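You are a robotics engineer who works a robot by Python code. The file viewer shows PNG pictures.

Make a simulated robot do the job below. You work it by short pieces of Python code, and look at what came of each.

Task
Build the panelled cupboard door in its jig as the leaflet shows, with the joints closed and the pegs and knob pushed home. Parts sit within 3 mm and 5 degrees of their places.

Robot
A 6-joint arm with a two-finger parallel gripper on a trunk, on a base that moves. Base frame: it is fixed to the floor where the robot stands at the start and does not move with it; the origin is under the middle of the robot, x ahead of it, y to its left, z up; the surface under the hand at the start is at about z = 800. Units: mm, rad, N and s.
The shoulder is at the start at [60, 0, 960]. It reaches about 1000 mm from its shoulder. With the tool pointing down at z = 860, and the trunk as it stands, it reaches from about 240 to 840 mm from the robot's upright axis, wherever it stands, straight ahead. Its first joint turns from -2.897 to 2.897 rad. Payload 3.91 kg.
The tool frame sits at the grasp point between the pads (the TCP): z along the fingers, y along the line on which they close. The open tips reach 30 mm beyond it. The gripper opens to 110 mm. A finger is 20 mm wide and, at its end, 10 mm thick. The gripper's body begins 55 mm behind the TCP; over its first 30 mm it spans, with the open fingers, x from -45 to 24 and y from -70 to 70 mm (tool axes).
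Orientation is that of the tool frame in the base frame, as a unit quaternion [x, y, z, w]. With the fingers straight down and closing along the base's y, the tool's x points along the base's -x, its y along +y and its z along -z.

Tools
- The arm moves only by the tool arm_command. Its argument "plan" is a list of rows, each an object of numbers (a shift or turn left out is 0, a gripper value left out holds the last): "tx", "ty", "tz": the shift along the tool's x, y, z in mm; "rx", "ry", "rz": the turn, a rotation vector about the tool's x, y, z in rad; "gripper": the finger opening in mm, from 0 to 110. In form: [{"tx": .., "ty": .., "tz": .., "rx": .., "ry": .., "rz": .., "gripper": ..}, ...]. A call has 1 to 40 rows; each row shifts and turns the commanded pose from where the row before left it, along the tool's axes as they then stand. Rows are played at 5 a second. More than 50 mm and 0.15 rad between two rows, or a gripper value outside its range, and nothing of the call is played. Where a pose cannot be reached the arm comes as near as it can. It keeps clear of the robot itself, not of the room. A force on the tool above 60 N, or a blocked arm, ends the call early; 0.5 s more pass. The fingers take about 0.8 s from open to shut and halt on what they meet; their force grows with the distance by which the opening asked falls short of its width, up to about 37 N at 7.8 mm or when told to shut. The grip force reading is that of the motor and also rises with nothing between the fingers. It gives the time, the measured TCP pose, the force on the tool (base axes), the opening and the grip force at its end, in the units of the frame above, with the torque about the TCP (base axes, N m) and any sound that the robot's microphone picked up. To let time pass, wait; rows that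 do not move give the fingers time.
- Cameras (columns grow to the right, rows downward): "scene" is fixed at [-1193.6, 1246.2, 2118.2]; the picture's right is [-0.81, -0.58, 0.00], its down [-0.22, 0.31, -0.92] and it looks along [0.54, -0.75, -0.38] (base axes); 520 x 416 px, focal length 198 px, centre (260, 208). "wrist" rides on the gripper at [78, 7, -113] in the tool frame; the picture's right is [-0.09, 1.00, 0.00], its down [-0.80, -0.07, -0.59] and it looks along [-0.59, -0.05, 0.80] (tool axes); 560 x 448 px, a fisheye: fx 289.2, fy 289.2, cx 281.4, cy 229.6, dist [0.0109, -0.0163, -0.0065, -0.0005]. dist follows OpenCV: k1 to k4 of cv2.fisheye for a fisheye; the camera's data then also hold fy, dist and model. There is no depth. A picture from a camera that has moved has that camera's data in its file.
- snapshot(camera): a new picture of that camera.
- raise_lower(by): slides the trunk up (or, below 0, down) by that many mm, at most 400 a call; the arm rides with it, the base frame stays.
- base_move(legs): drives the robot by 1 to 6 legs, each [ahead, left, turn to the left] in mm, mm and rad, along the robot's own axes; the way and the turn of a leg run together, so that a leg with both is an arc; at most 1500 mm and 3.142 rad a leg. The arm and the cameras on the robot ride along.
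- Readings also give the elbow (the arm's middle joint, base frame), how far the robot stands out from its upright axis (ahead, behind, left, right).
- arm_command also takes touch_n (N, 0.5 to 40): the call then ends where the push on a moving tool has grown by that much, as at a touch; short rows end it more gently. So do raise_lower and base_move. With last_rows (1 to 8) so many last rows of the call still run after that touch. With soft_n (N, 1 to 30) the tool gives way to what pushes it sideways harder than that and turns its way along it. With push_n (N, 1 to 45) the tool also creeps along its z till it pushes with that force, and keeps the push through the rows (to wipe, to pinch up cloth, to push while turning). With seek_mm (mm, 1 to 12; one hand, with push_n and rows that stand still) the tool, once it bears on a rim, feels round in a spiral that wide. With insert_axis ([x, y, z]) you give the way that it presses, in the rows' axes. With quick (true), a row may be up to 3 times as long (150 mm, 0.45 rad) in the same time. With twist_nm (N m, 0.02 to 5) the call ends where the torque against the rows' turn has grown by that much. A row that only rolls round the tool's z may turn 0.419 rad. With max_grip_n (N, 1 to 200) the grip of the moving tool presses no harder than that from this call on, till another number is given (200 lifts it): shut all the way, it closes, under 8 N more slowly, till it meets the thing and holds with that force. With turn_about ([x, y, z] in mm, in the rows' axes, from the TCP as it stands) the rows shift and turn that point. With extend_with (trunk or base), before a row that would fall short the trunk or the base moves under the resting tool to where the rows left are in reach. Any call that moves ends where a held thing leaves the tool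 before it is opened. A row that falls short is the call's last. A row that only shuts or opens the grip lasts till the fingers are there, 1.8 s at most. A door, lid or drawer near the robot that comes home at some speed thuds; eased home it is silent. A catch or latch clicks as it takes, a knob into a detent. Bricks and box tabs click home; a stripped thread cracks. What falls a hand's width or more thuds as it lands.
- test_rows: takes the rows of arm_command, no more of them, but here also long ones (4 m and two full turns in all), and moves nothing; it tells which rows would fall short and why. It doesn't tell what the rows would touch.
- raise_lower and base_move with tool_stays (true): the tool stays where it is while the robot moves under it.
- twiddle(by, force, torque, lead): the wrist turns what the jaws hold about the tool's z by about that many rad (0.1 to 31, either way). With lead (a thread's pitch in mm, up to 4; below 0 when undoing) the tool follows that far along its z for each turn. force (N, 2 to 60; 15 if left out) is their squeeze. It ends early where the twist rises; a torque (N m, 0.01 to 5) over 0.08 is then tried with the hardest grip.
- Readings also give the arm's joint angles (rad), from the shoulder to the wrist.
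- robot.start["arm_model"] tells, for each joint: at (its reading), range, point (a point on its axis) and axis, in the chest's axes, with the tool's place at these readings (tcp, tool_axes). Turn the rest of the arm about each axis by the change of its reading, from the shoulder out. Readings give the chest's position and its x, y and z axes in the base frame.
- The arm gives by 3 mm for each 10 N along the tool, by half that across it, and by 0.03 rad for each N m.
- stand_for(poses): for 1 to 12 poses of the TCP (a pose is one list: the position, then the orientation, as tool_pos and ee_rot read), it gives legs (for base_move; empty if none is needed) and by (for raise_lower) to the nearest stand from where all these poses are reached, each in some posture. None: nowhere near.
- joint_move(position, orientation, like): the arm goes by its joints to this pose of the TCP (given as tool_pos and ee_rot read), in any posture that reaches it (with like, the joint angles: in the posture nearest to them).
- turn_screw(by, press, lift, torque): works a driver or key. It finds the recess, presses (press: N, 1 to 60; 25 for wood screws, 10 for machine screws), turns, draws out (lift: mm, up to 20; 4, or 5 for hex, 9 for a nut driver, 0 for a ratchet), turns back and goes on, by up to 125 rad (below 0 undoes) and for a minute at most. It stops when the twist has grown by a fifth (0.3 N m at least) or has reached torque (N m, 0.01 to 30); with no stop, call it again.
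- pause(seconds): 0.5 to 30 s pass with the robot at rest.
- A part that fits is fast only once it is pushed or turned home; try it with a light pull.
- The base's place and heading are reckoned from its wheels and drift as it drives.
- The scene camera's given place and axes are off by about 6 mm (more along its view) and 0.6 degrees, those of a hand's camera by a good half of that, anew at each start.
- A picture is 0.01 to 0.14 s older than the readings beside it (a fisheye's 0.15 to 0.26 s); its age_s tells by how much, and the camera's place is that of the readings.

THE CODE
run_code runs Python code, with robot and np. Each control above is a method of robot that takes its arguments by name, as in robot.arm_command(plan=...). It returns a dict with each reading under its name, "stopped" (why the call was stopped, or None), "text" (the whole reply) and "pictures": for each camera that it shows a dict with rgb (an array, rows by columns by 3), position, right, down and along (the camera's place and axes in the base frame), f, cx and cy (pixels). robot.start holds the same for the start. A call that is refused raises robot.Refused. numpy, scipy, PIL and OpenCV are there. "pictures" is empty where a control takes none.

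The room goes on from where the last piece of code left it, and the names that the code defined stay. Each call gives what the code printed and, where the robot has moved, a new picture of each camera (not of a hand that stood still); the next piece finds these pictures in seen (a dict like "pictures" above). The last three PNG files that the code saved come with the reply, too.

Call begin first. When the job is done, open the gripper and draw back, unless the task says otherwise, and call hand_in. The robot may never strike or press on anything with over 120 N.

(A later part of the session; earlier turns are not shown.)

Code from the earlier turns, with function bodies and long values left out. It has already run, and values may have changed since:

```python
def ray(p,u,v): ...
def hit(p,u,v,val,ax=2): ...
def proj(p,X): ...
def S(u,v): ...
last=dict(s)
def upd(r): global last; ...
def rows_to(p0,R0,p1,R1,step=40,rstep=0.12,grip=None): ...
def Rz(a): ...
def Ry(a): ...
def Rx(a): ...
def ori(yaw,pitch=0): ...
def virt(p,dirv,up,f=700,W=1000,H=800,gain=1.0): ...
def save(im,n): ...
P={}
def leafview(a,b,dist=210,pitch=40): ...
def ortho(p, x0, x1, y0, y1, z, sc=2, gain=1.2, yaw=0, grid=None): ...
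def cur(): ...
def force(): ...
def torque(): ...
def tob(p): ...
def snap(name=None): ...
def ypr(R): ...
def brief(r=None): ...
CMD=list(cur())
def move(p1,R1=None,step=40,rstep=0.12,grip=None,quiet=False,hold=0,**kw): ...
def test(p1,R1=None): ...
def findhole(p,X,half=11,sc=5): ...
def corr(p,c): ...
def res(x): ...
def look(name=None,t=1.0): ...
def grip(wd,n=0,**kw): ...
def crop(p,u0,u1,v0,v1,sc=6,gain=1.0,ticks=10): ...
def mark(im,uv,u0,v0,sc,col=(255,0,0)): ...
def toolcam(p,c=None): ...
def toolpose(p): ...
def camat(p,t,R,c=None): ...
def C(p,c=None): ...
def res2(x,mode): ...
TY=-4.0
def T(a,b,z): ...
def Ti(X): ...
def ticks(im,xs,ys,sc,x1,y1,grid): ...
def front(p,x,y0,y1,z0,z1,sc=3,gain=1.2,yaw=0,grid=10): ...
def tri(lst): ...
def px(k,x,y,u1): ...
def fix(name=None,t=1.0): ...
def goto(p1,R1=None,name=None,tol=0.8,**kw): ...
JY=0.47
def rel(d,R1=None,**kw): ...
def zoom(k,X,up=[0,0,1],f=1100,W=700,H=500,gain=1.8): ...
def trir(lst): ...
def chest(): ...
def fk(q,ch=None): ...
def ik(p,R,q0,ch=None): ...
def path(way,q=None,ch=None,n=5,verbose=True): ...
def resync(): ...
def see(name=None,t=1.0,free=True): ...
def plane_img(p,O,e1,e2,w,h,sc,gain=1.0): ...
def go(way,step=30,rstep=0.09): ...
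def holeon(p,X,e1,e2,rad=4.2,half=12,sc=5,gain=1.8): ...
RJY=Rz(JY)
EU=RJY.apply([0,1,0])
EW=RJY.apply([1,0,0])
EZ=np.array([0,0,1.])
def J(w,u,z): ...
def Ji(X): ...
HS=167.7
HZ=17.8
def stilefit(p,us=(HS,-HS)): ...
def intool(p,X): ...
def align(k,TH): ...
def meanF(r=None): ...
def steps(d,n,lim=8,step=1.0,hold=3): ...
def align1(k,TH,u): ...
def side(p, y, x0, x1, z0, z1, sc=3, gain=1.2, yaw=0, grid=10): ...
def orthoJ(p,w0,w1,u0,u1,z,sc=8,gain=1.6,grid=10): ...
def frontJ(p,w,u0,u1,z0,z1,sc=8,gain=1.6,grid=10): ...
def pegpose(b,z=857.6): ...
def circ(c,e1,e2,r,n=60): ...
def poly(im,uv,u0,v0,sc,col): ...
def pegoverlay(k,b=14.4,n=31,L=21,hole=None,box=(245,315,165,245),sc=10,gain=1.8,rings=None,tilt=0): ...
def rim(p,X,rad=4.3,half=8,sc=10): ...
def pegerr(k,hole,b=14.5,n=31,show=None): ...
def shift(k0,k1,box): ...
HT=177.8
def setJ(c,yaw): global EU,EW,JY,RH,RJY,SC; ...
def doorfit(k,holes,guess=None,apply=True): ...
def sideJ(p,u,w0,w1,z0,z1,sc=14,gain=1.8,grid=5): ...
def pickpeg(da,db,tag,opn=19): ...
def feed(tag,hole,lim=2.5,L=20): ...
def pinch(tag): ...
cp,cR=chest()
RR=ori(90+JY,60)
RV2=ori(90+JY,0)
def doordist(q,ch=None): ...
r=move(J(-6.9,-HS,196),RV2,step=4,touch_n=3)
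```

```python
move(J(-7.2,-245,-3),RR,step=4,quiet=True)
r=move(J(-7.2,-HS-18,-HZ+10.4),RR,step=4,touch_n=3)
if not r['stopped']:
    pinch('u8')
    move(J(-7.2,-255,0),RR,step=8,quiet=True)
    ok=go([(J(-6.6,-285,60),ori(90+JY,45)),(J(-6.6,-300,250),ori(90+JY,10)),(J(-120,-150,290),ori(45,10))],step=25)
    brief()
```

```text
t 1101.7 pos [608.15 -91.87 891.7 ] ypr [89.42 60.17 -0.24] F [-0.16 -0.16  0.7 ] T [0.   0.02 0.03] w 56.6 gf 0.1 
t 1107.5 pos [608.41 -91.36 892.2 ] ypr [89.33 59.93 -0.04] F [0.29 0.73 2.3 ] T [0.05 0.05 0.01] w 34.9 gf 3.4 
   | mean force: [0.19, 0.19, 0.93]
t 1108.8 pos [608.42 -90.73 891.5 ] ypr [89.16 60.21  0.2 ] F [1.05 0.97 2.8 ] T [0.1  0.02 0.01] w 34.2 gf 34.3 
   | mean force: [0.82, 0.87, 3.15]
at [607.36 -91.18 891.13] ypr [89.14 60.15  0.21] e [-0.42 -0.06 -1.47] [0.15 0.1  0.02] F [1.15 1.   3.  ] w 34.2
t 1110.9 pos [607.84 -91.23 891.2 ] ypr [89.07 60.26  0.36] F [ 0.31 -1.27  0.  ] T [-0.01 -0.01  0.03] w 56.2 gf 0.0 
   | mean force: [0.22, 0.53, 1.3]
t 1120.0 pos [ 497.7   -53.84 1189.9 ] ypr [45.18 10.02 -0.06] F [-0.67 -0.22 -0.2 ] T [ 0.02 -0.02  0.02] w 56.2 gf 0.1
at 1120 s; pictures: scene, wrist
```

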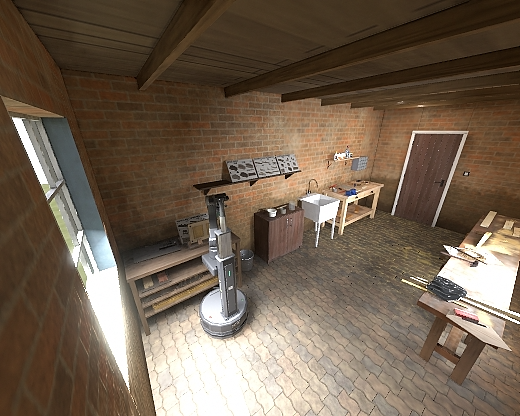

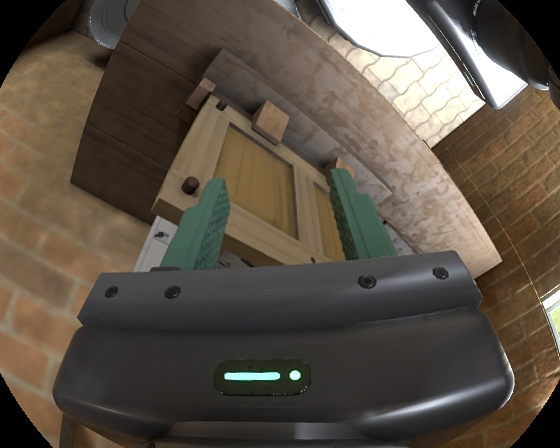

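```python
go([([430,60,1220],ori(0,10))])
r=upd(robot.base_move(legs=[[3,325,0]])); resync(); print(chest()[0])
r=upd(robot.raise_lower(by=-100)); resync(); see()
grip(110)
ok=go([([560,450,1020],ori(-4,30)),(T(660,475,880),ori(-4,50))]); see('k7')
ok=go([(T(735,475,920),ori(-4,-15))]); see('k8')
save(np.hstack([front(C('k7'),737,450,510,815,870,10,2.4,TY),ortho(C('k8'),710,765,450,510,847,10,2.2,TY,10)]),'a.png')
print(Ti(C('k7')['position']),Ti(C('k8')['position']))
```

```text
[ 107.44  472.53 1057.  ]
at [ 428.05  388.46 1119.4 ] ypr [ 0.53  9.79 -0.11] e [-0.1   0.46 -0.9 ] [-0.01  0.09  0.07] F [ 0.28 -0.22 -0.2 ] w 56.2
t 1128.8 pos [ 428.22  387.81 1120.  ] ypr [ 0.46  9.88 -0.1 ] F [ 0.47 -0.79  0.2 ] T [-0.04 -0.01  0.  ] w 110.1 gf 0.0 
   | mean force: [-0.05, 0.08, -0.09]
t 1132.6 pos [619.32 437.81 954.6 ] ypr [-4.12 39.12  0.28] F [-0.76  0.39  0.  ] T [-0.02  0.04 -0.01] w 110.1 gf 0.0 
   | out of reach, approached as far as the arm can: row 4 (row 4: the arm can't take that pose from this posture; short by 22.0 mm and 0.035 rad)
at [618.75 437.91 954.42] ypr [-3.97 39.08  0.03] e [-0.57  0.1  -0.18] [-0.19  0.05 -0.  ] F [ 0.6   0.09 -0.3 ] w 110.1
at [767.95 423.04 920.62] ypr [ -4.2  -15.12  -0.15] e [1.61 0.47 0.62] [-0.14  0.13 -0.16] F [ 0.28 -0.22 -0.1 ] w 110.1
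[456.96 488.64 993.99] [ 692.81  484.79 1048.97]
at 1137 s; pictures: scene, wrist, a.png
```

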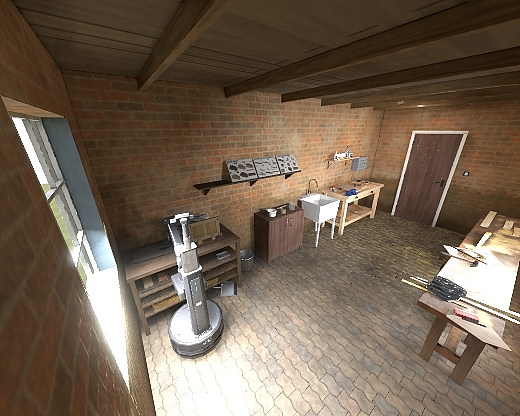

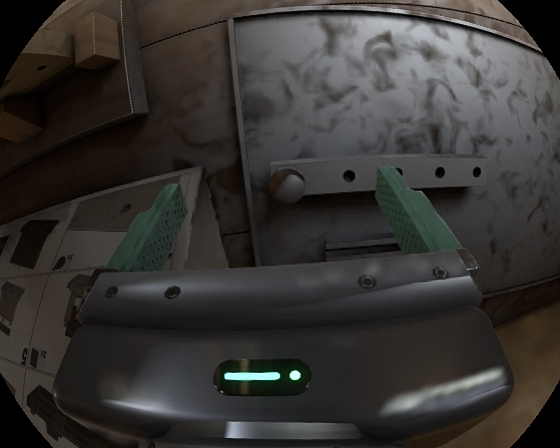

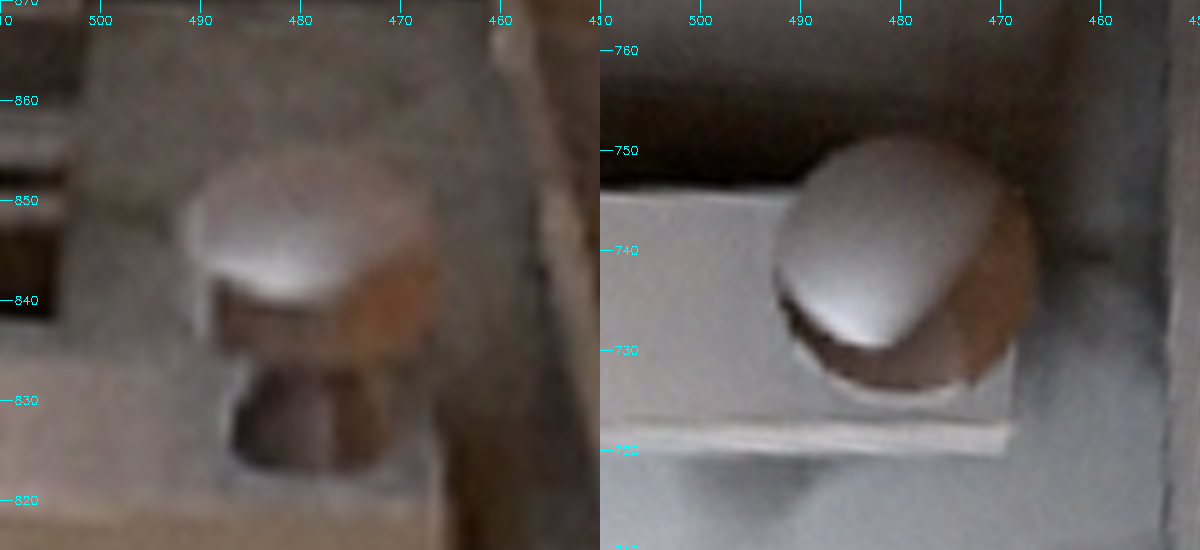

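```python
RKK=ori(86,-55); RHK=ori(JY,35)
def knobpose(z): return T(738.3,479.4+17.2,z)
path([(T(735,500,960),ori(50,-30)),(knobpose(930),RKK),(knobpose(857.8),RKK),(knobpose(980),RKK),([620,520,1040],ori(45,-5)),([520,380,1090],ori(10,25)),(J(-100,0,200),RHK),(J(-41,0,195),RHK)])
ok=go([(T(735,500,960),ori(50,-30)),(knobpose(930),RKK)]); grip(40); see()
move(knobpose(885),RKK,step=10,quiet=True); see('k9')
save(ortho(C('k9'),710,765,445,520,845,10,2.2,TY,10),'a.png'); print(Ti(CMD[0]),Ti(C('k9')['tcp']),Ti(C('k9')['position']))
```

```text
[768. 448. 960.] [ 50. -30.   0.] q [-0.15  0.95  0.85 -0.33  1.75 -0.7 ] err 0.0 min5 1.66 el [ 484.  529. 1247.] fe [ 821.  586. 1116.] wr [ 834.  526. 1138.]
[771. 444. 930.] [ 86. -55.   0.] q [-0.26  0.96  1.18 -0.88  1.5  -0.91] err 0.0 min5 1.50 el [ 480.  567. 1242.] fe [ 747.  644. 1004.] wr [ 783.  611. 1048.]
[771. 444. 858.] [ 86. -55.   0.] q [-0.26  1.07  1.2  -0.89  1.42 -0.81] err 0.0 min5 1.42 el [ 507.  574. 1207.] fe [741. 642. 936.] wr [783. 611. 975.]
[771. 444. 980.] [ 86. -55.   0.] q [-0.26  0.9   1.14 -0.88  1.56 -0.99] err 0.0 min5 1.44 el [ 463.  562. 1261.] fe [ 751.  645. 1052.] wr [ 783.  611. 1098.]
[ 620.  520. 1040.] [45. -5.  0.] q [-0.24  0.4   1.39 -0.04  1.42 -0.52] err 0.0 min5 1.42 el [ 287.  508. 1371.] fe [ 617.  596. 1241.] wr [ 633.  533. 1244.]
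[ 520.  380. 1090.] [10. 25. -0.] q [ 0.19 -0.04  1.74  0.17  1.03 -0.4 ] err 0.0 min5 1.03 el [ 102.  487. 1384.] fe [ 449.  428. 1286.] wr [ 435.  365. 1276.]
[ 517.   96. 1100.] [-1. 35.  0.] q [ 0.91  0.32  1.33  0.52  1.12 -1.02] err 0.0 min5 1.03 el [ 224.  407. 1380.] fe [ 447.  129. 1300.] wr [ 400.   97. 1268.]
[ 576.   95. 1095.] [-1. 35.  0.] q [ 0.82  0.4   1.25  0.48  1.08 -0.92] err 0.0 min5 1.08 el [ 254.  389. 1372.] fe [ 503.  134. 1293.] wr [ 459.   96. 1263.]
t 1144.2 pos [771.01 444.41 930.6 ] ypr [ 86.19 -55.05   0.31] F [-0.31  0.32 -0.1 ] T [ 0.01  0.01 -0.02] w 40.8 gf 0.0 
   | mean force: [-0.1, -0.14, 0.05]
at [770.72 444.66 930.81] ypr [ 86.2  -55.12   0.35] e [-0.42  0.77  0.81] [-0.11  0.21 -0.08] F [-0.16 -0.79  0.8 ] w 40.8
at [769.95 444.14 885.22] ypr [ 86.15 -55.14   0.36] e [-1.19  0.25  0.22] [-0.13  0.22 -0.14] F [-0.41 -0.03  0.  ] w 40.8
[738.   496.64 885.06] [737.1  496.76 885.22] [ 728.92  545.8  1011.71]
at 1148 s; pictures: scene, wrist, a.png
```

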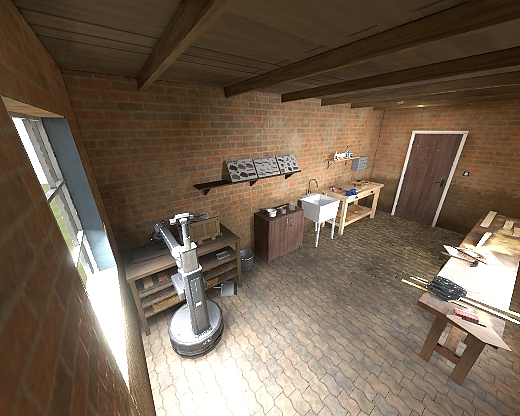

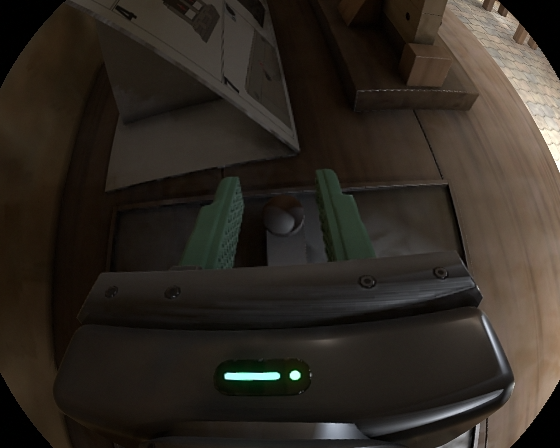

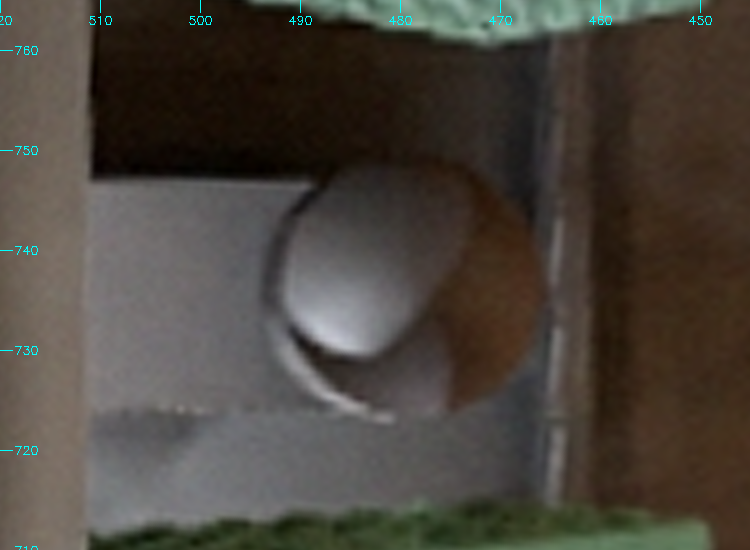

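```python
c=Ti(CMD[0]); r=move(T(c[0]-0.9,c[1],857.8),RKK,step=4,touch_n=3)
if not r['stopped']:
    see('k10',free=False); grip(0,2); see('k11',free=False)
    ok=steps([0,0,9],4,lim=6,step=3); see('k12',free=False)
    print(Ti(C('k10')['tcp']),Ti(C('k11')['tcp']))
    save(np.hstack([crop(P[k],235,325,150,245,6,2.6) for k in ['k10','k11','k12']]),'a.png')
```

```text
t 1149.6 pos [770.46 443.49 858.6 ] ypr [ 86.26 -55.23   0.32] F [-0.13 -0.25  0.6 ] T [ 0.02 -0.    0.02] w 40.8 gf 0.0 
at [770.31 443.74 859.3 ] ypr [ 86.33 -55.09   0.44] e [ 0.37 -0.28  1.5 ] [-0.08  0.26 -0.03] F [-0.85  0.35  0.4 ] w 40.8
t 1152.0 pos [769.89 443.62 858.4 ] ypr [ 85.84 -54.71  -0.09] F [ 0.66 -0.1  -0.8 ] T [0.   0.03 0.01] w 24.3 gf 37.0 
   | mean force: [-0.09, 0.07, 0.0]
at [769.18 443.85 858.22] ypr [ 85.9  -54.73  -0.07] e [-0.77 -0.16  0.42] [ 0.27 -0.06 -0.04] F [-1.16  0.67  0.  ] w 24.3
cmd [769.95 444.01 866.8 ] pos [770.41 444.63 867.4 ] F [-0.16 -0.37 -0.02] T [ 0.02  0.02 -0.01] w 24.3 
cmd [769.95 444.01 875.8 ] pos [771.24 445.95 875.5 ] F [-0.03  0.09  0.34] T [0. 0. 0.] w 24.3 
cmd [769.95 444.01 884.8 ] pos [770.28 444.7  885.2 ] F [ 0.12 -0.05 -0.09] T [-0.02  0.03  0.  ] w 24.3 
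cmd [769.95 444.01 893.8 ] pos [770.09 444.32 893.7 ] F [-0.06 -0.08  0.21] T [ 0.01 -0.04  0.01] w 24.3 
at [770.04 445.08 893.58] ypr [ 85.85 -54.76  -0.15] e [ 0.09  1.06 -0.22] [ 0.24 -0.1  -0.02] F [-0.5   0.89  0.1 ] w 24.3
[737.48 496.39 859.3 ] [736.35 496.42 858.22]
at 1159 s; pictures: scene, wrist, a.png
```

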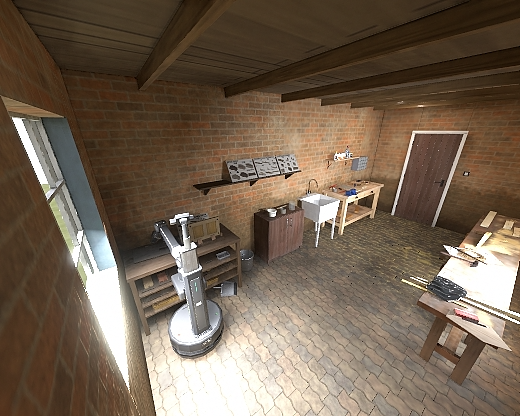

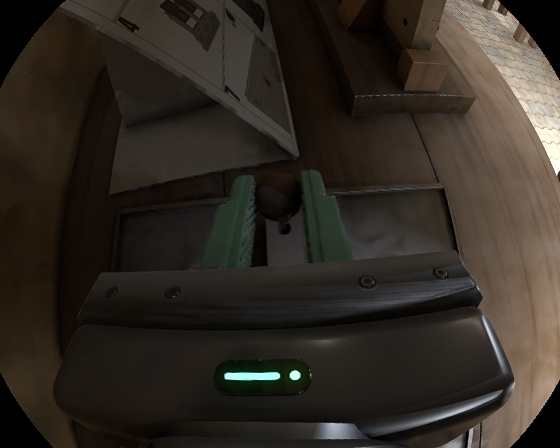

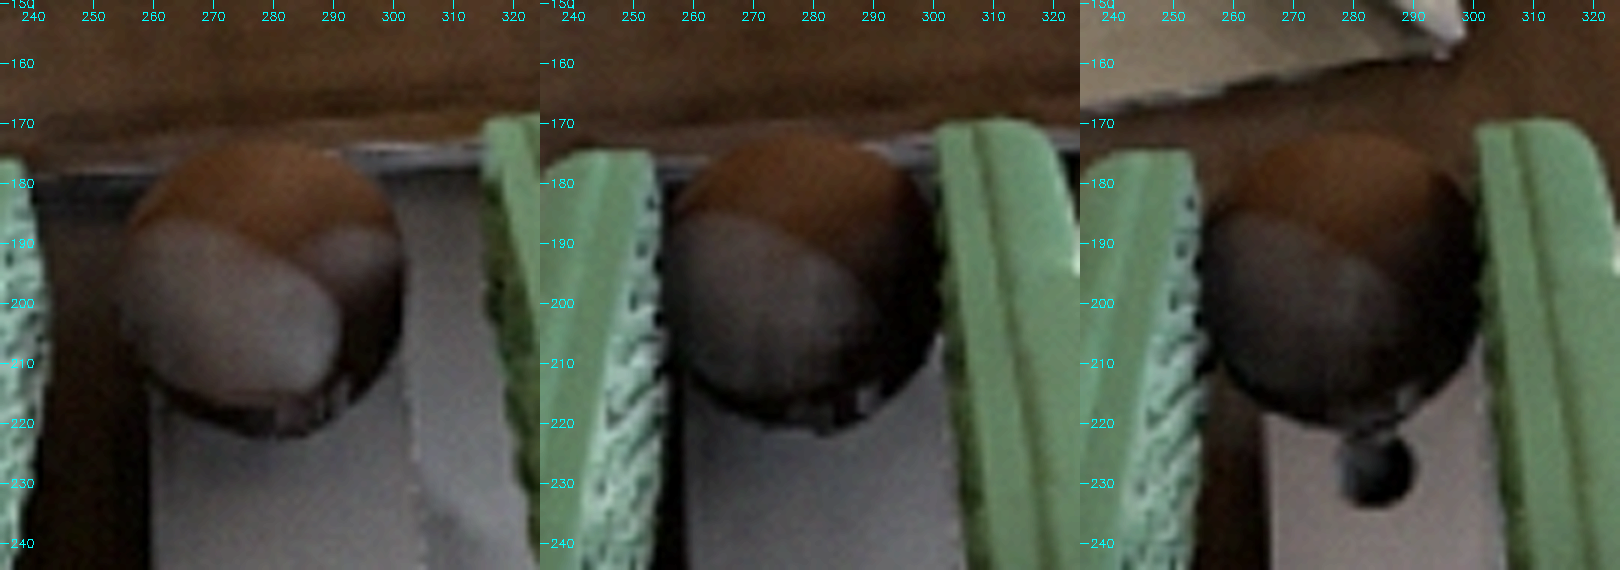

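```python
NT=np.array([-np.sin(np.radians(54.75)),0,np.cos(np.radians(54.75))]); BT=np.array([NT[2],0,-NT[0]])
RHK=ori(JY,35.25); KB,KN=16.9,29.9
ok=go([(knobpose(980),RKK),([620,520,1040],ori(45,-5)),([520,380,1090],ori(10,25)),(J(-110,0,200),RHK)]); see()
move(J(-76,2,HT+KB-10),RHK,step=8,quiet=True); see('k13')
KR=[(-15.6,12.8),(0,8),(18.5,4)]
save(pegoverlay('k13',b=KB,n=KN,rings=KR,hole=J(-11,0,HT),box=(245,315,165,255)),'a.png')
save(frontJ(C('k13'),-11,-220,220,-10,220,3.3,1.6),'b.png'); print(Ji(C('k13')['tcp']),Ji(C('k13')['position']))
```

```text
at [ 507.32   95.31 1099.06] ypr [-0.7  35.23  0.22] e [ 0.1  -0.49 -0.94] [0.18 0.02 0.12] F [-0.25  0.44 -0.3 ] w 24.3
at [ 540.76   97.92 1084.13] ypr [-0.61 35.23  0.11] e [-0.49  0.52 -0.57] [0.09 0.02 0.15] F [-0.04 -0.85 -0.5 ] w 24.3
[-76.5    2.52 184.13] [-203.3    10.87  232.32]
at 1173 s; pictures: scene, wrist, a.png, b.png
```

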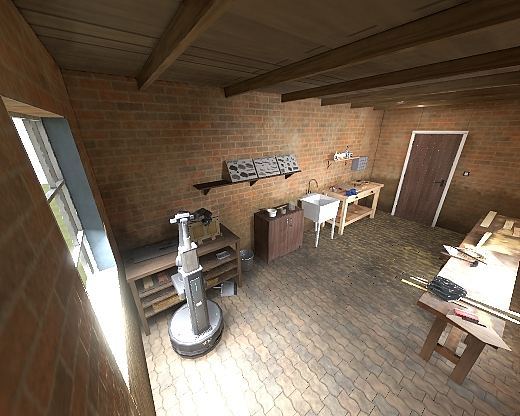

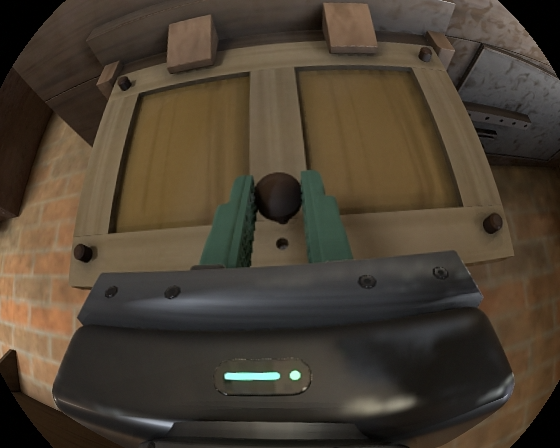

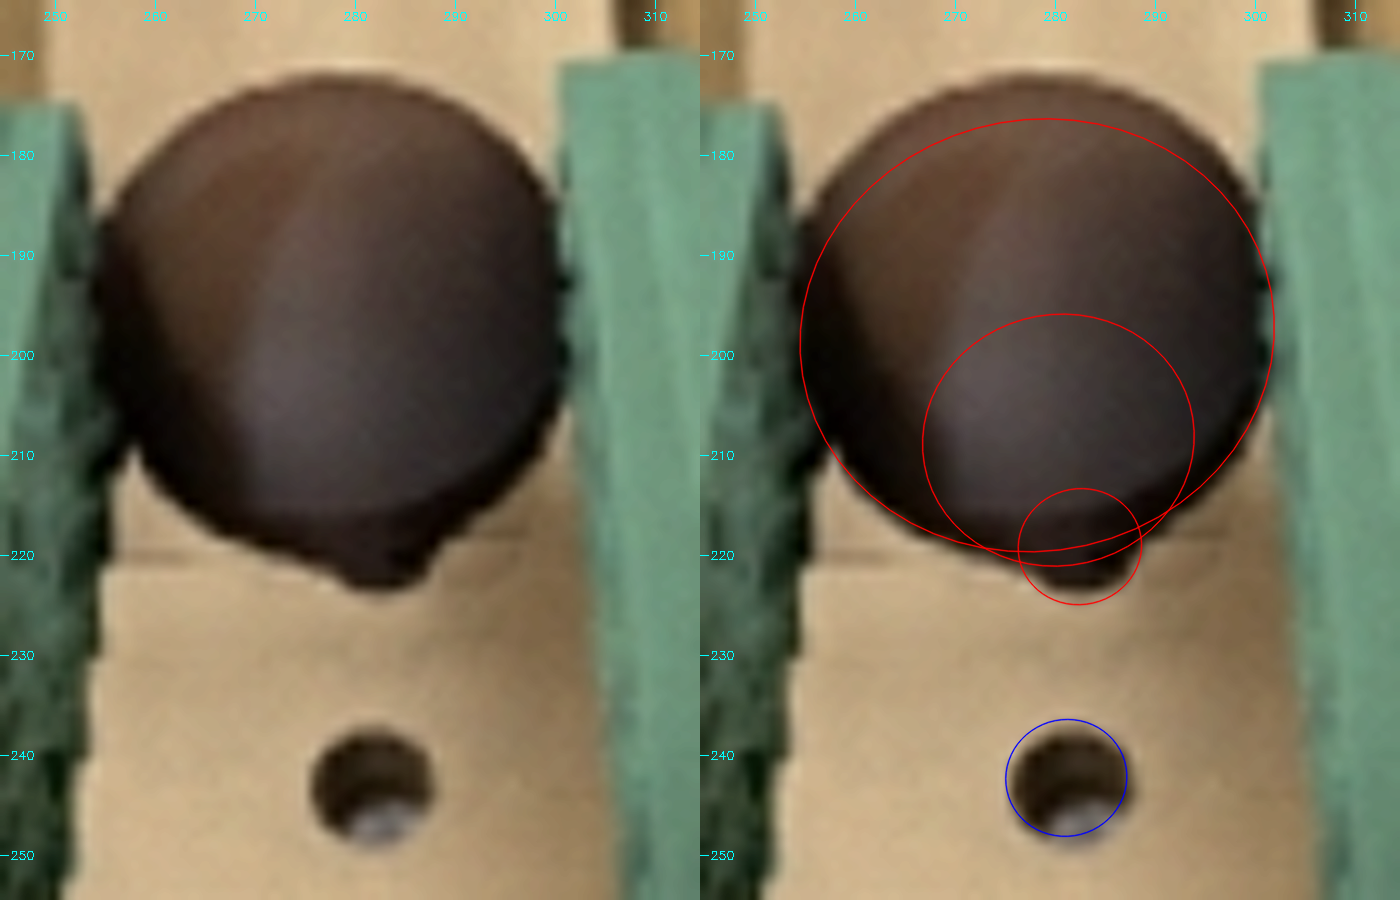

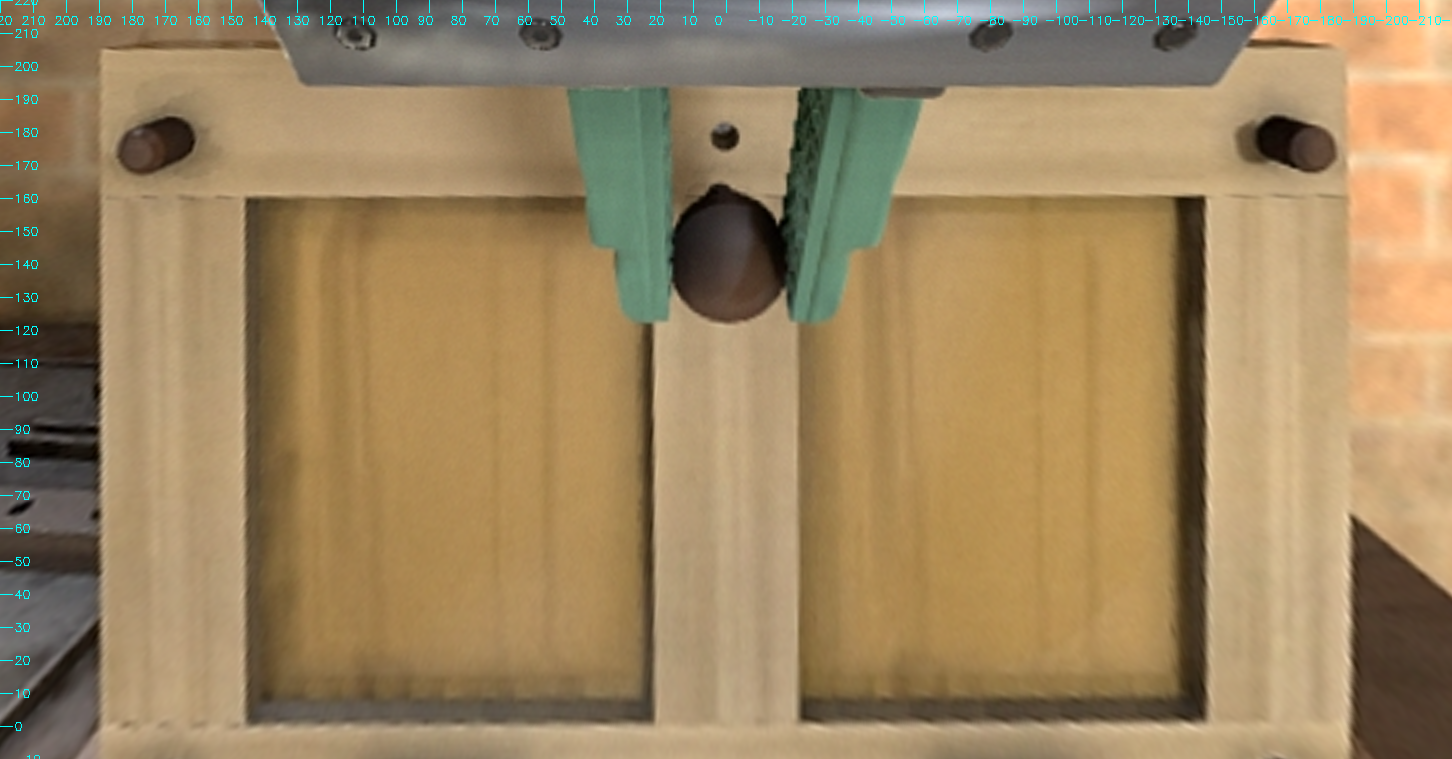

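```python
rel(-2.1*EU+10.8*EZ+10*EW,step=3,quiet=True)
see('k14',free=False); print(Ji(C('k14')['tcp'])); save(pegoverlay('k14',b=KB,n=KN,rings=KR,hole=J(-10.1,0.45,178.25),box=(245,315,165,255)),'a.png')
ok=steps(2*EW,11,lim=1.9,step=1)
see('k15',free=False); print(Ji(C('k15')['tcp'])); save(pegoverlay('k15',b=KB,n=KN,rings=KR,hole=J(-10.1,0.45,178.25),box=(245,315,165,255)),'b.png')
```

```text
at [ 551.54   95.3  1095.2 ] ypr [-0.7  35.25  0.2 ] e [ 0.44 -0.01 -0.16] [ 0.14 -0.01  0.07] F [-0.48 -0.15  0.1 ] w 24.3
[-65.68   0.03 195.2 ]
cmd [ 553.1    95.28 1095.36] pos [ 553.16   95.19 1095.2 ] F [0.13 0.04 0.26] T [ 0.02 -0.02  0.  ] w 24.3 
cmd [ 555.1    95.25 1095.36] pos [ 554.83   94.58 1095.6 ] F [-0.02 -0.21 -0.01] T [-0.05  0.04 -0.03] w 24.3 
cmd [ 557.1    95.23 1095.36] pos [ 557.18   96.08 1093.8 ] F [-0.09 -0.17 -0.07] T [ 0.02 -0.03 -0.03] w 24.3 
cmd [ 559.1    95.21 1095.36] pos [ 558.16   95.98 1093.7 ] F [0.17 0.02 0.43] T [ 0.03 -0.02  0.  ] w 24.3 
cmd [ 561.1    95.18 1095.36] pos [ 560.14   94.73 1094.1 ] F [-0.33  0.25  1.72] T [-0.03 -0.07  0.04] w 24.3 
cmd [ 563.1    95.16 1095.36] pos [ 562.43   96.1  1094.6 ] F [-0.59 -0.5   1.72] T [ 0.02 -0.1  -0.05] w 24.3 
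cmd [ 565.1    95.13 1095.36] pos [ 564.64   95.45 1094.3 ] F [-0.64  0.21  1.91] T [-0.   -0.09  0.03] w 24.3 
at [ 564.11   94.86 1094.59] ypr [-0.64 35.47  0.22] e [-0.99 -0.27 -0.77] [ 0.15 -0.22  0.14] F [-0.82 -0.06  1.9 ] w 24.3
[-53.11  -0.26 194.59]
at 1185 s; pictures: scene, wrist, a.png, b.png
```

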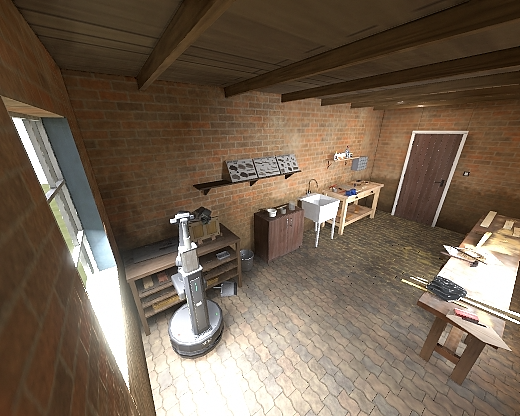

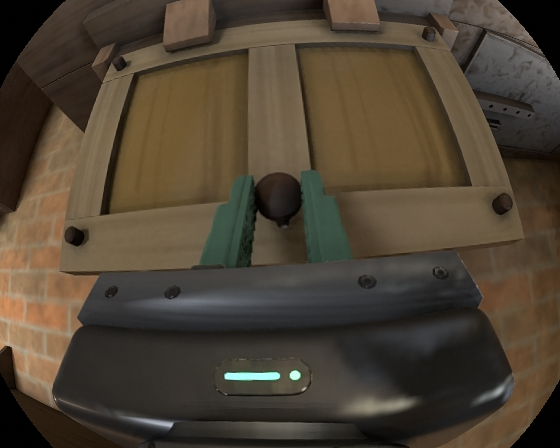

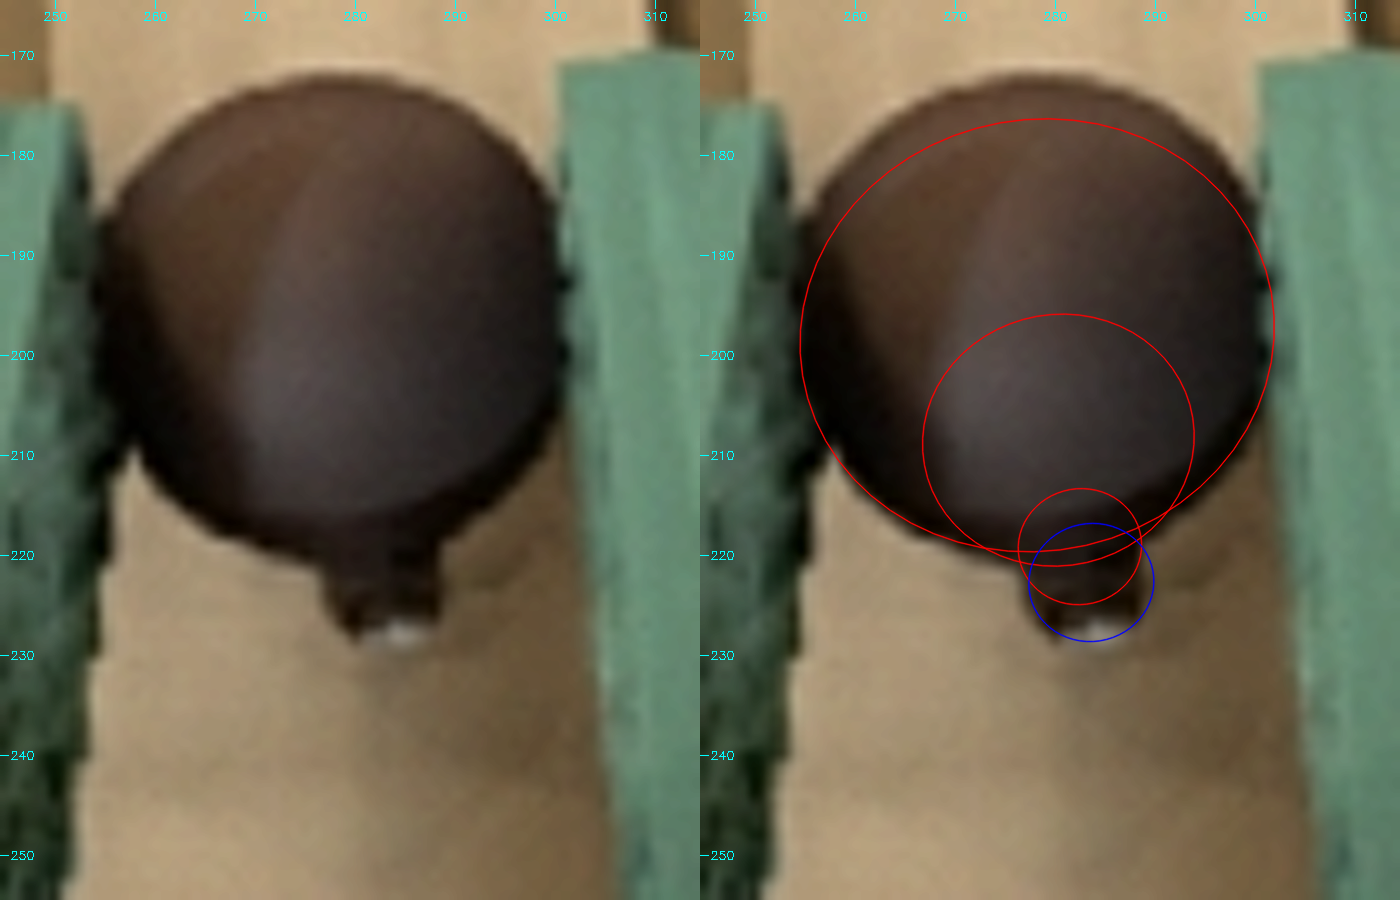

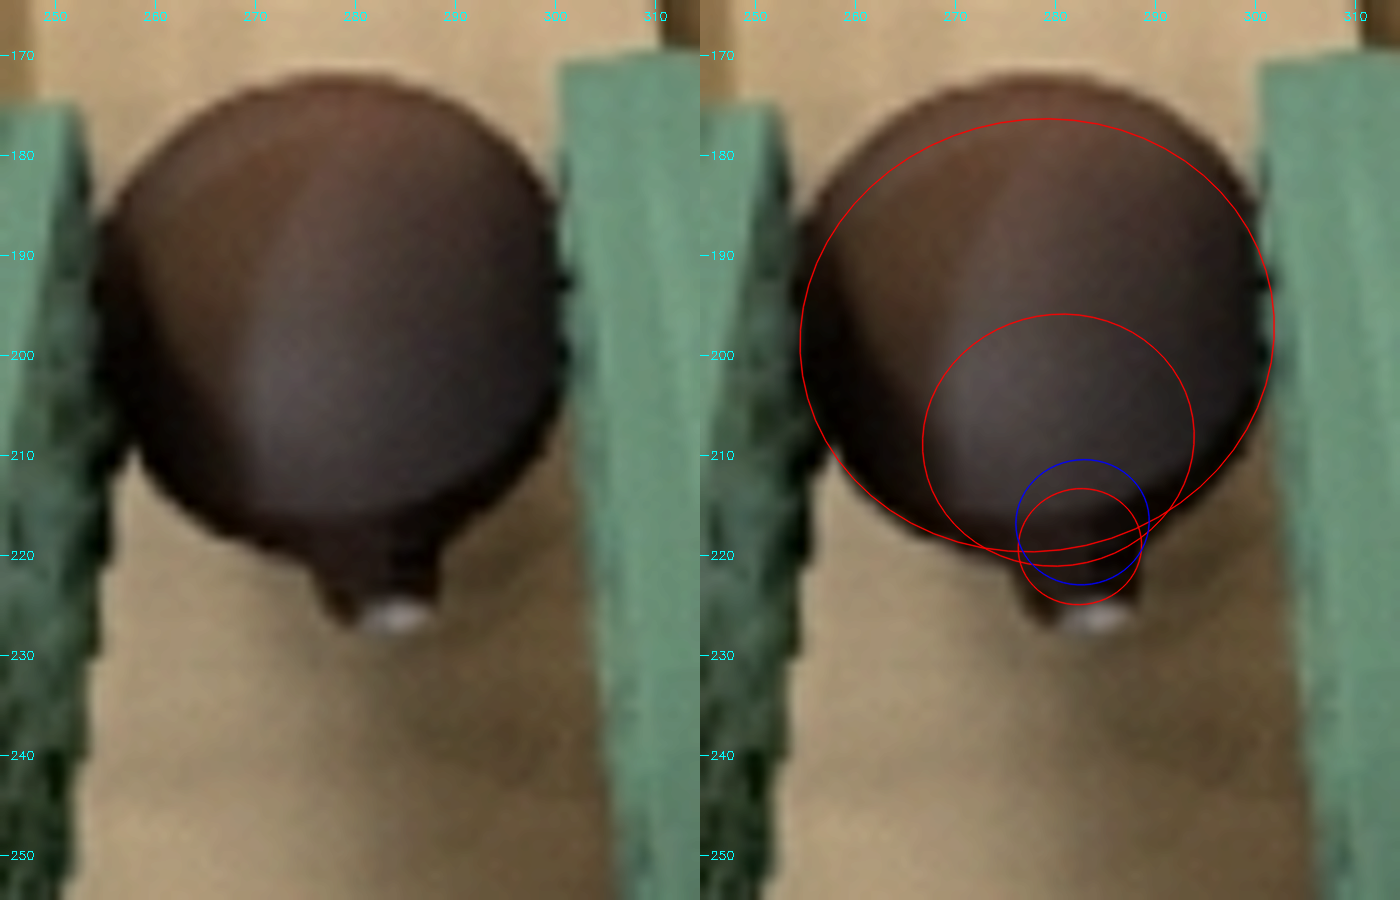

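```python
steps(-3*EW,4,lim=5,step=1)
see('k16',free=False); print(Ji(C('k16')['tcp']))
save(pegoverlay('k16',b=KB,n=KN,rings=KR,hole=J(-10.1,0.45,178.25),box=(245,315,165,255)),'a.png')
save(np.vstack([frontJ(C(k),-11,-220,220,140,220,3.3,1.6) for k in ['k14','k15','k16']]),'b.png')
```

```text
cmd [ 562.1    95.17 1095.36] pos [ 560.47   95.68 1094.6 ] F [-0.33  0.03  0.44] T [0.   0.   0.02] w 24.3 
cmd [ 559.1    95.21 1095.36] pos [ 558.85   95.47 1094.  ] F [-0.39 -0.   -0.03] T [ 0.01 -0.02 -0.02] w 24.3 
cmd [ 556.1    95.24 1095.36] pos [ 555.31   95.05 1093.3 ] F [0.37 0.22 0.01] T [ 0.02  0.02 -0.02] w 24.3 
cmd [ 553.1    95.28 1095.36] pos [ 553.48   95.51 1093.3 ] F [ 0.4   0.13 -0.17] T [-0.02 -0.02  0.  ] w 24.3 
at [ 553.02   94.78 1093.36] ypr [-0.65 35.18  0.19] e [-0.08 -0.5  -1.99] [0.13 0.06 0.11] F [ 0.13  0.25 -0.1 ] w 24.3
[-64.2   -0.47 193.36]
at 1191 s; pictures: scene, wrist, a.png, b.png
```

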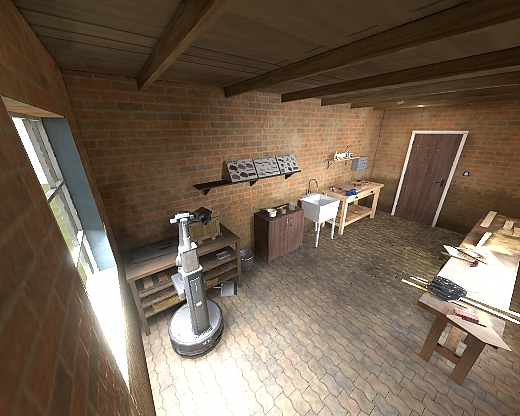

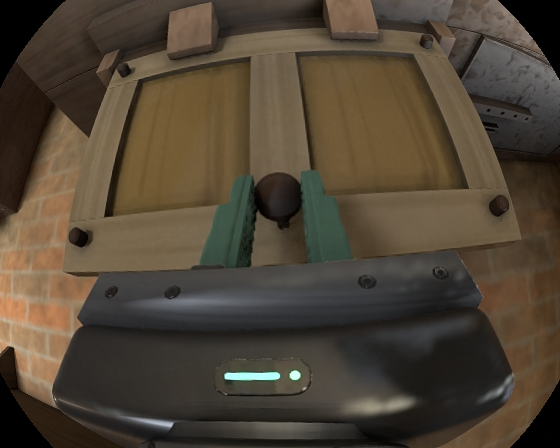

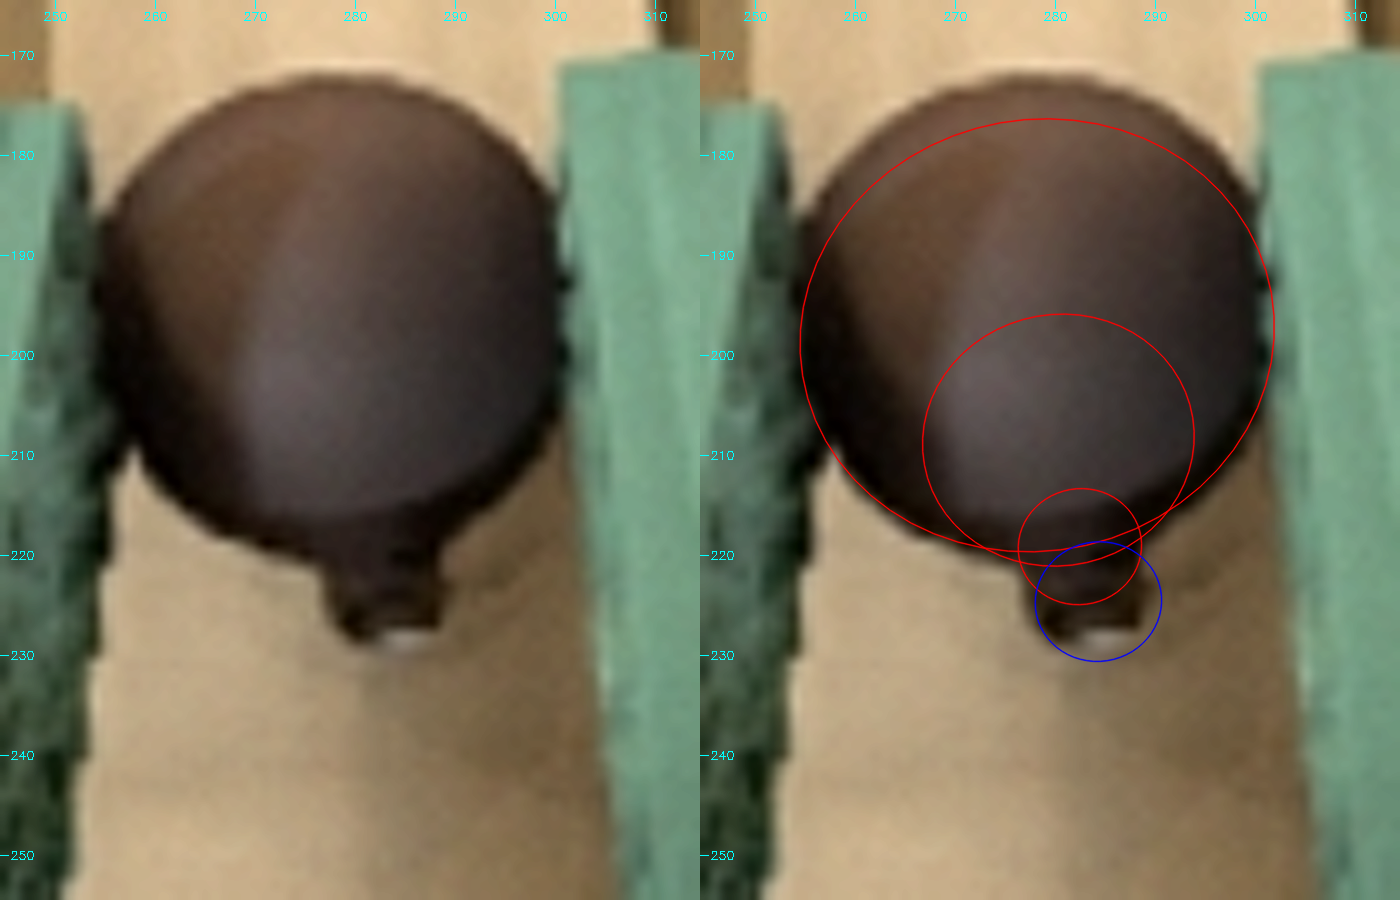

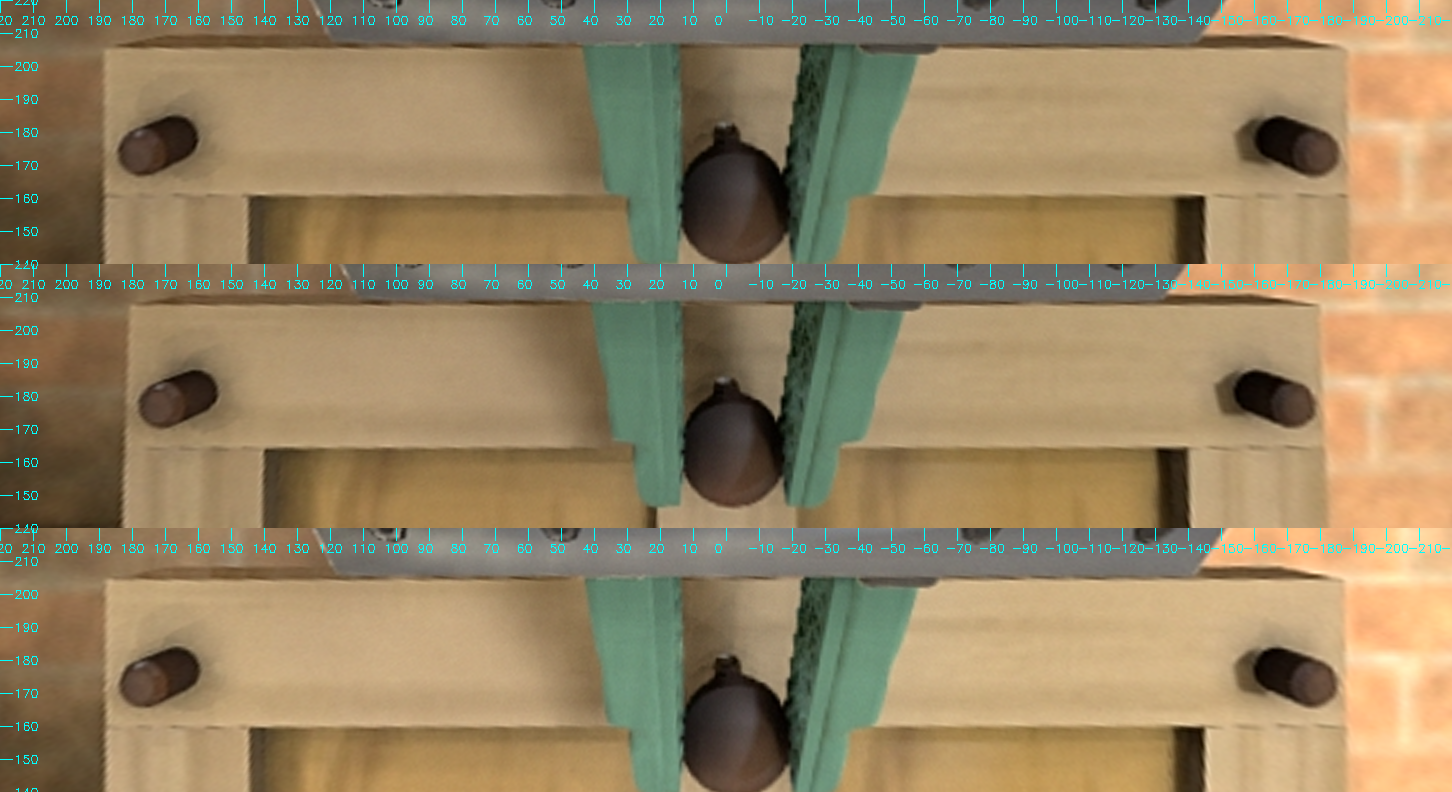

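```python
def onplane(p,u,v,w):
    o=Ji(p['position']); d=RJY.inv().apply(ray(p,u,v)); return o+d*(w-o[0])/d[0]
for k,uv,wf in [('k14',(282.7,222.9),-9.6),('k15',(282.1,222.3),-2.7),('k16',(282.9,223.6),-9.3)]:
    p=C(k); tip=Ji(p['tcp']+p['R'].apply(17.6*BT+(KN+20)*NT)); print(k,onplane(p,*uv,wf),tip,onplane(p,*uv,wf)-tip)
rel(1.8*EZ+2*EW,step=1,quiet=True); see('k17',free=False); print(Ji(C('k17')['tcp']))
save(pegoverlay('k17',b=17.6,n=KN,rings=KR,box=(260,305,205,240),sc=16,gain=2.4),'a.png')
```

```text
k14 [ -9.6   -0.17 178.2 ] [-15.78   0.17 177.6 ] [ 6.18 -0.34  0.6 ]
k15 [ -2.7   -0.49 179.37] [ -3.14  -0.05 177.18] [ 0.44 -0.44  2.2 ]
k16 [ -9.3   -0.47 177.21] [-14.32  -0.29 175.7 ] [ 5.02 -0.18  1.51]
at [ 554.35   95.05 1096.09] ypr [-0.67 35.29  0.23] e [-0.76 -0.2  -1.07] [ 0.16 -0.05  0.11] F [ 0.28 -0.54  0.1 ] w 24.3
[-62.88  -0.18 196.09]
at 1193 s; pictures: scene, wrist, a.png
```

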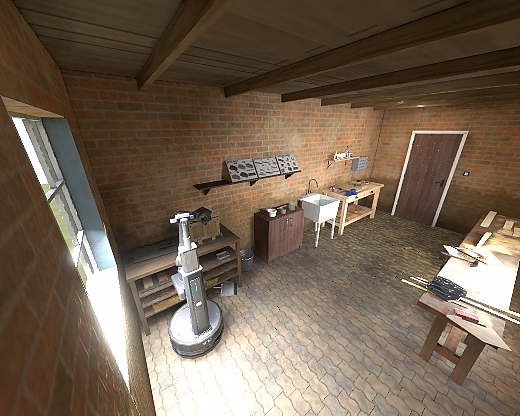

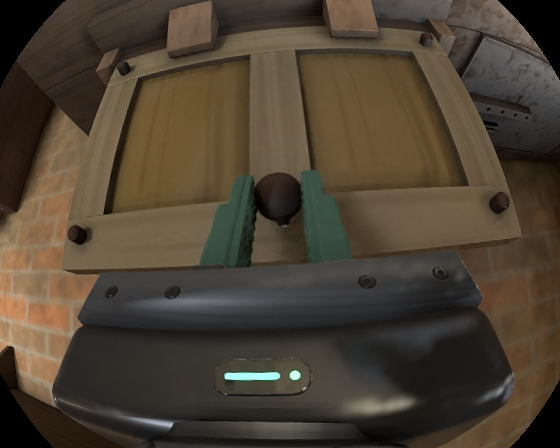

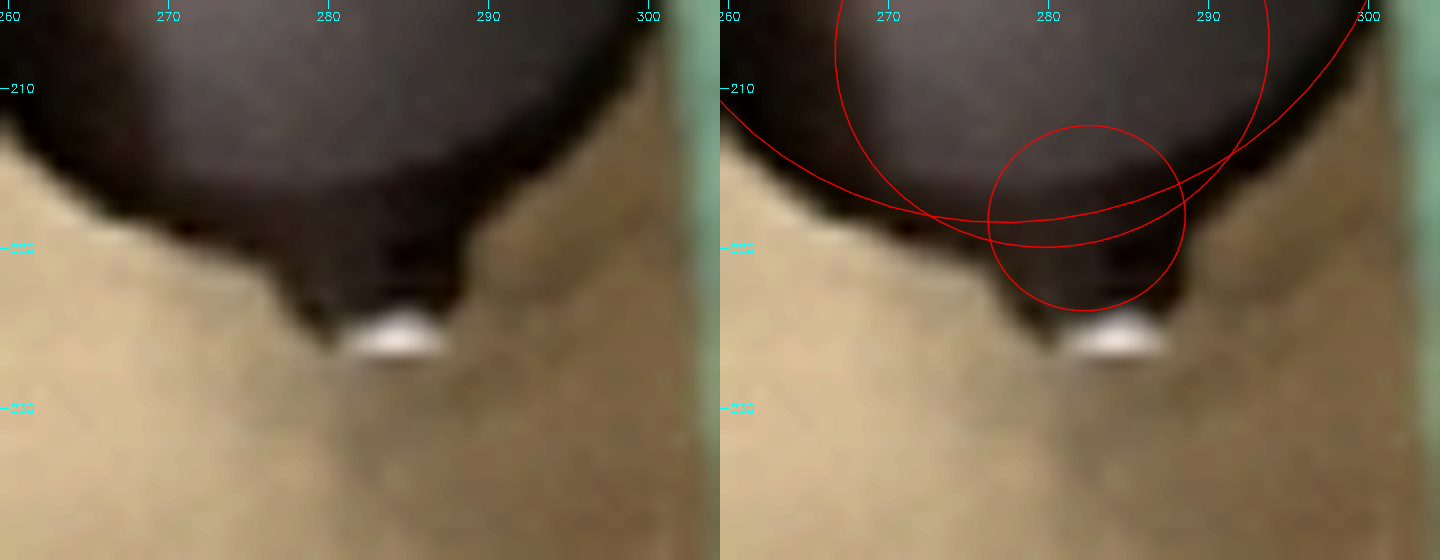

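```python
rel(0.3*EZ-0.2*EU,quiet=True)
ok=steps(1.5*EW,6,lim=1.6,step=0.75)
see('k18',free=False); print(Ji(C('k18')['tcp']))
save(pegoverlay('k18',b=17.6,n=KN,rings=KR,box=(260,305,205,240),sc=16,gain=2.4),'a.png')
save(np.vstack([frontJ(C(k),-11,-220,220,140,220,3.3,1.6) for k in ['k17','k18']]),'b.png')
```

```text
cmd [ 556.6    95.04 1097.46] pos [ 555.85   95.33 1096.5 ] F [ 0.19  0.12 -0.34] T [ 0.    0.03 -0.07] w 24.3 
cmd [ 558.1    95.02 1097.46] pos [ 557.27   95.8  1096.4 ] F [0.09 0.18 0.09] T [-0.03  0.    0.02] w 24.3 
cmd [ 559.6    95.   1097.46] pos [ 558.62   94.55 1094.9 ] F [-0.12 -0.29 -0.14] T [0.01 0.   0.04] w 24.3 
cmd [ 561.1    94.98 1097.46] pos [ 560.3    94.57 1096.2 ] F [-0.06  0.04 -0.72] T [0.01 0.01 0.02] w 24.3 
cmd [ 562.6    94.96 1097.46] pos [ 562.58   95.   1096.3 ] F [-0.13 -0.17 -0.34] T [ 0.   -0.01 -0.01] w 24.3 
cmd [ 564.1    94.95 1097.46] pos [ 565.36   94.53 1095.3 ] F [-0.6  -0.07 -0.5 ] T [ 0.   -0.01  0.  ] w 24.3 
at [ 564.87   95.33 1094.99] ypr [-0.67 35.16  0.23] e [ 0.77  0.39 -2.47] [0.16 0.08 0.11] F [-0.16 -0.16  0.  ] w 24.3
[-52.36   0.23 194.99]
at 1201 s; pictures: scene, wrist, a.png, b.png
```

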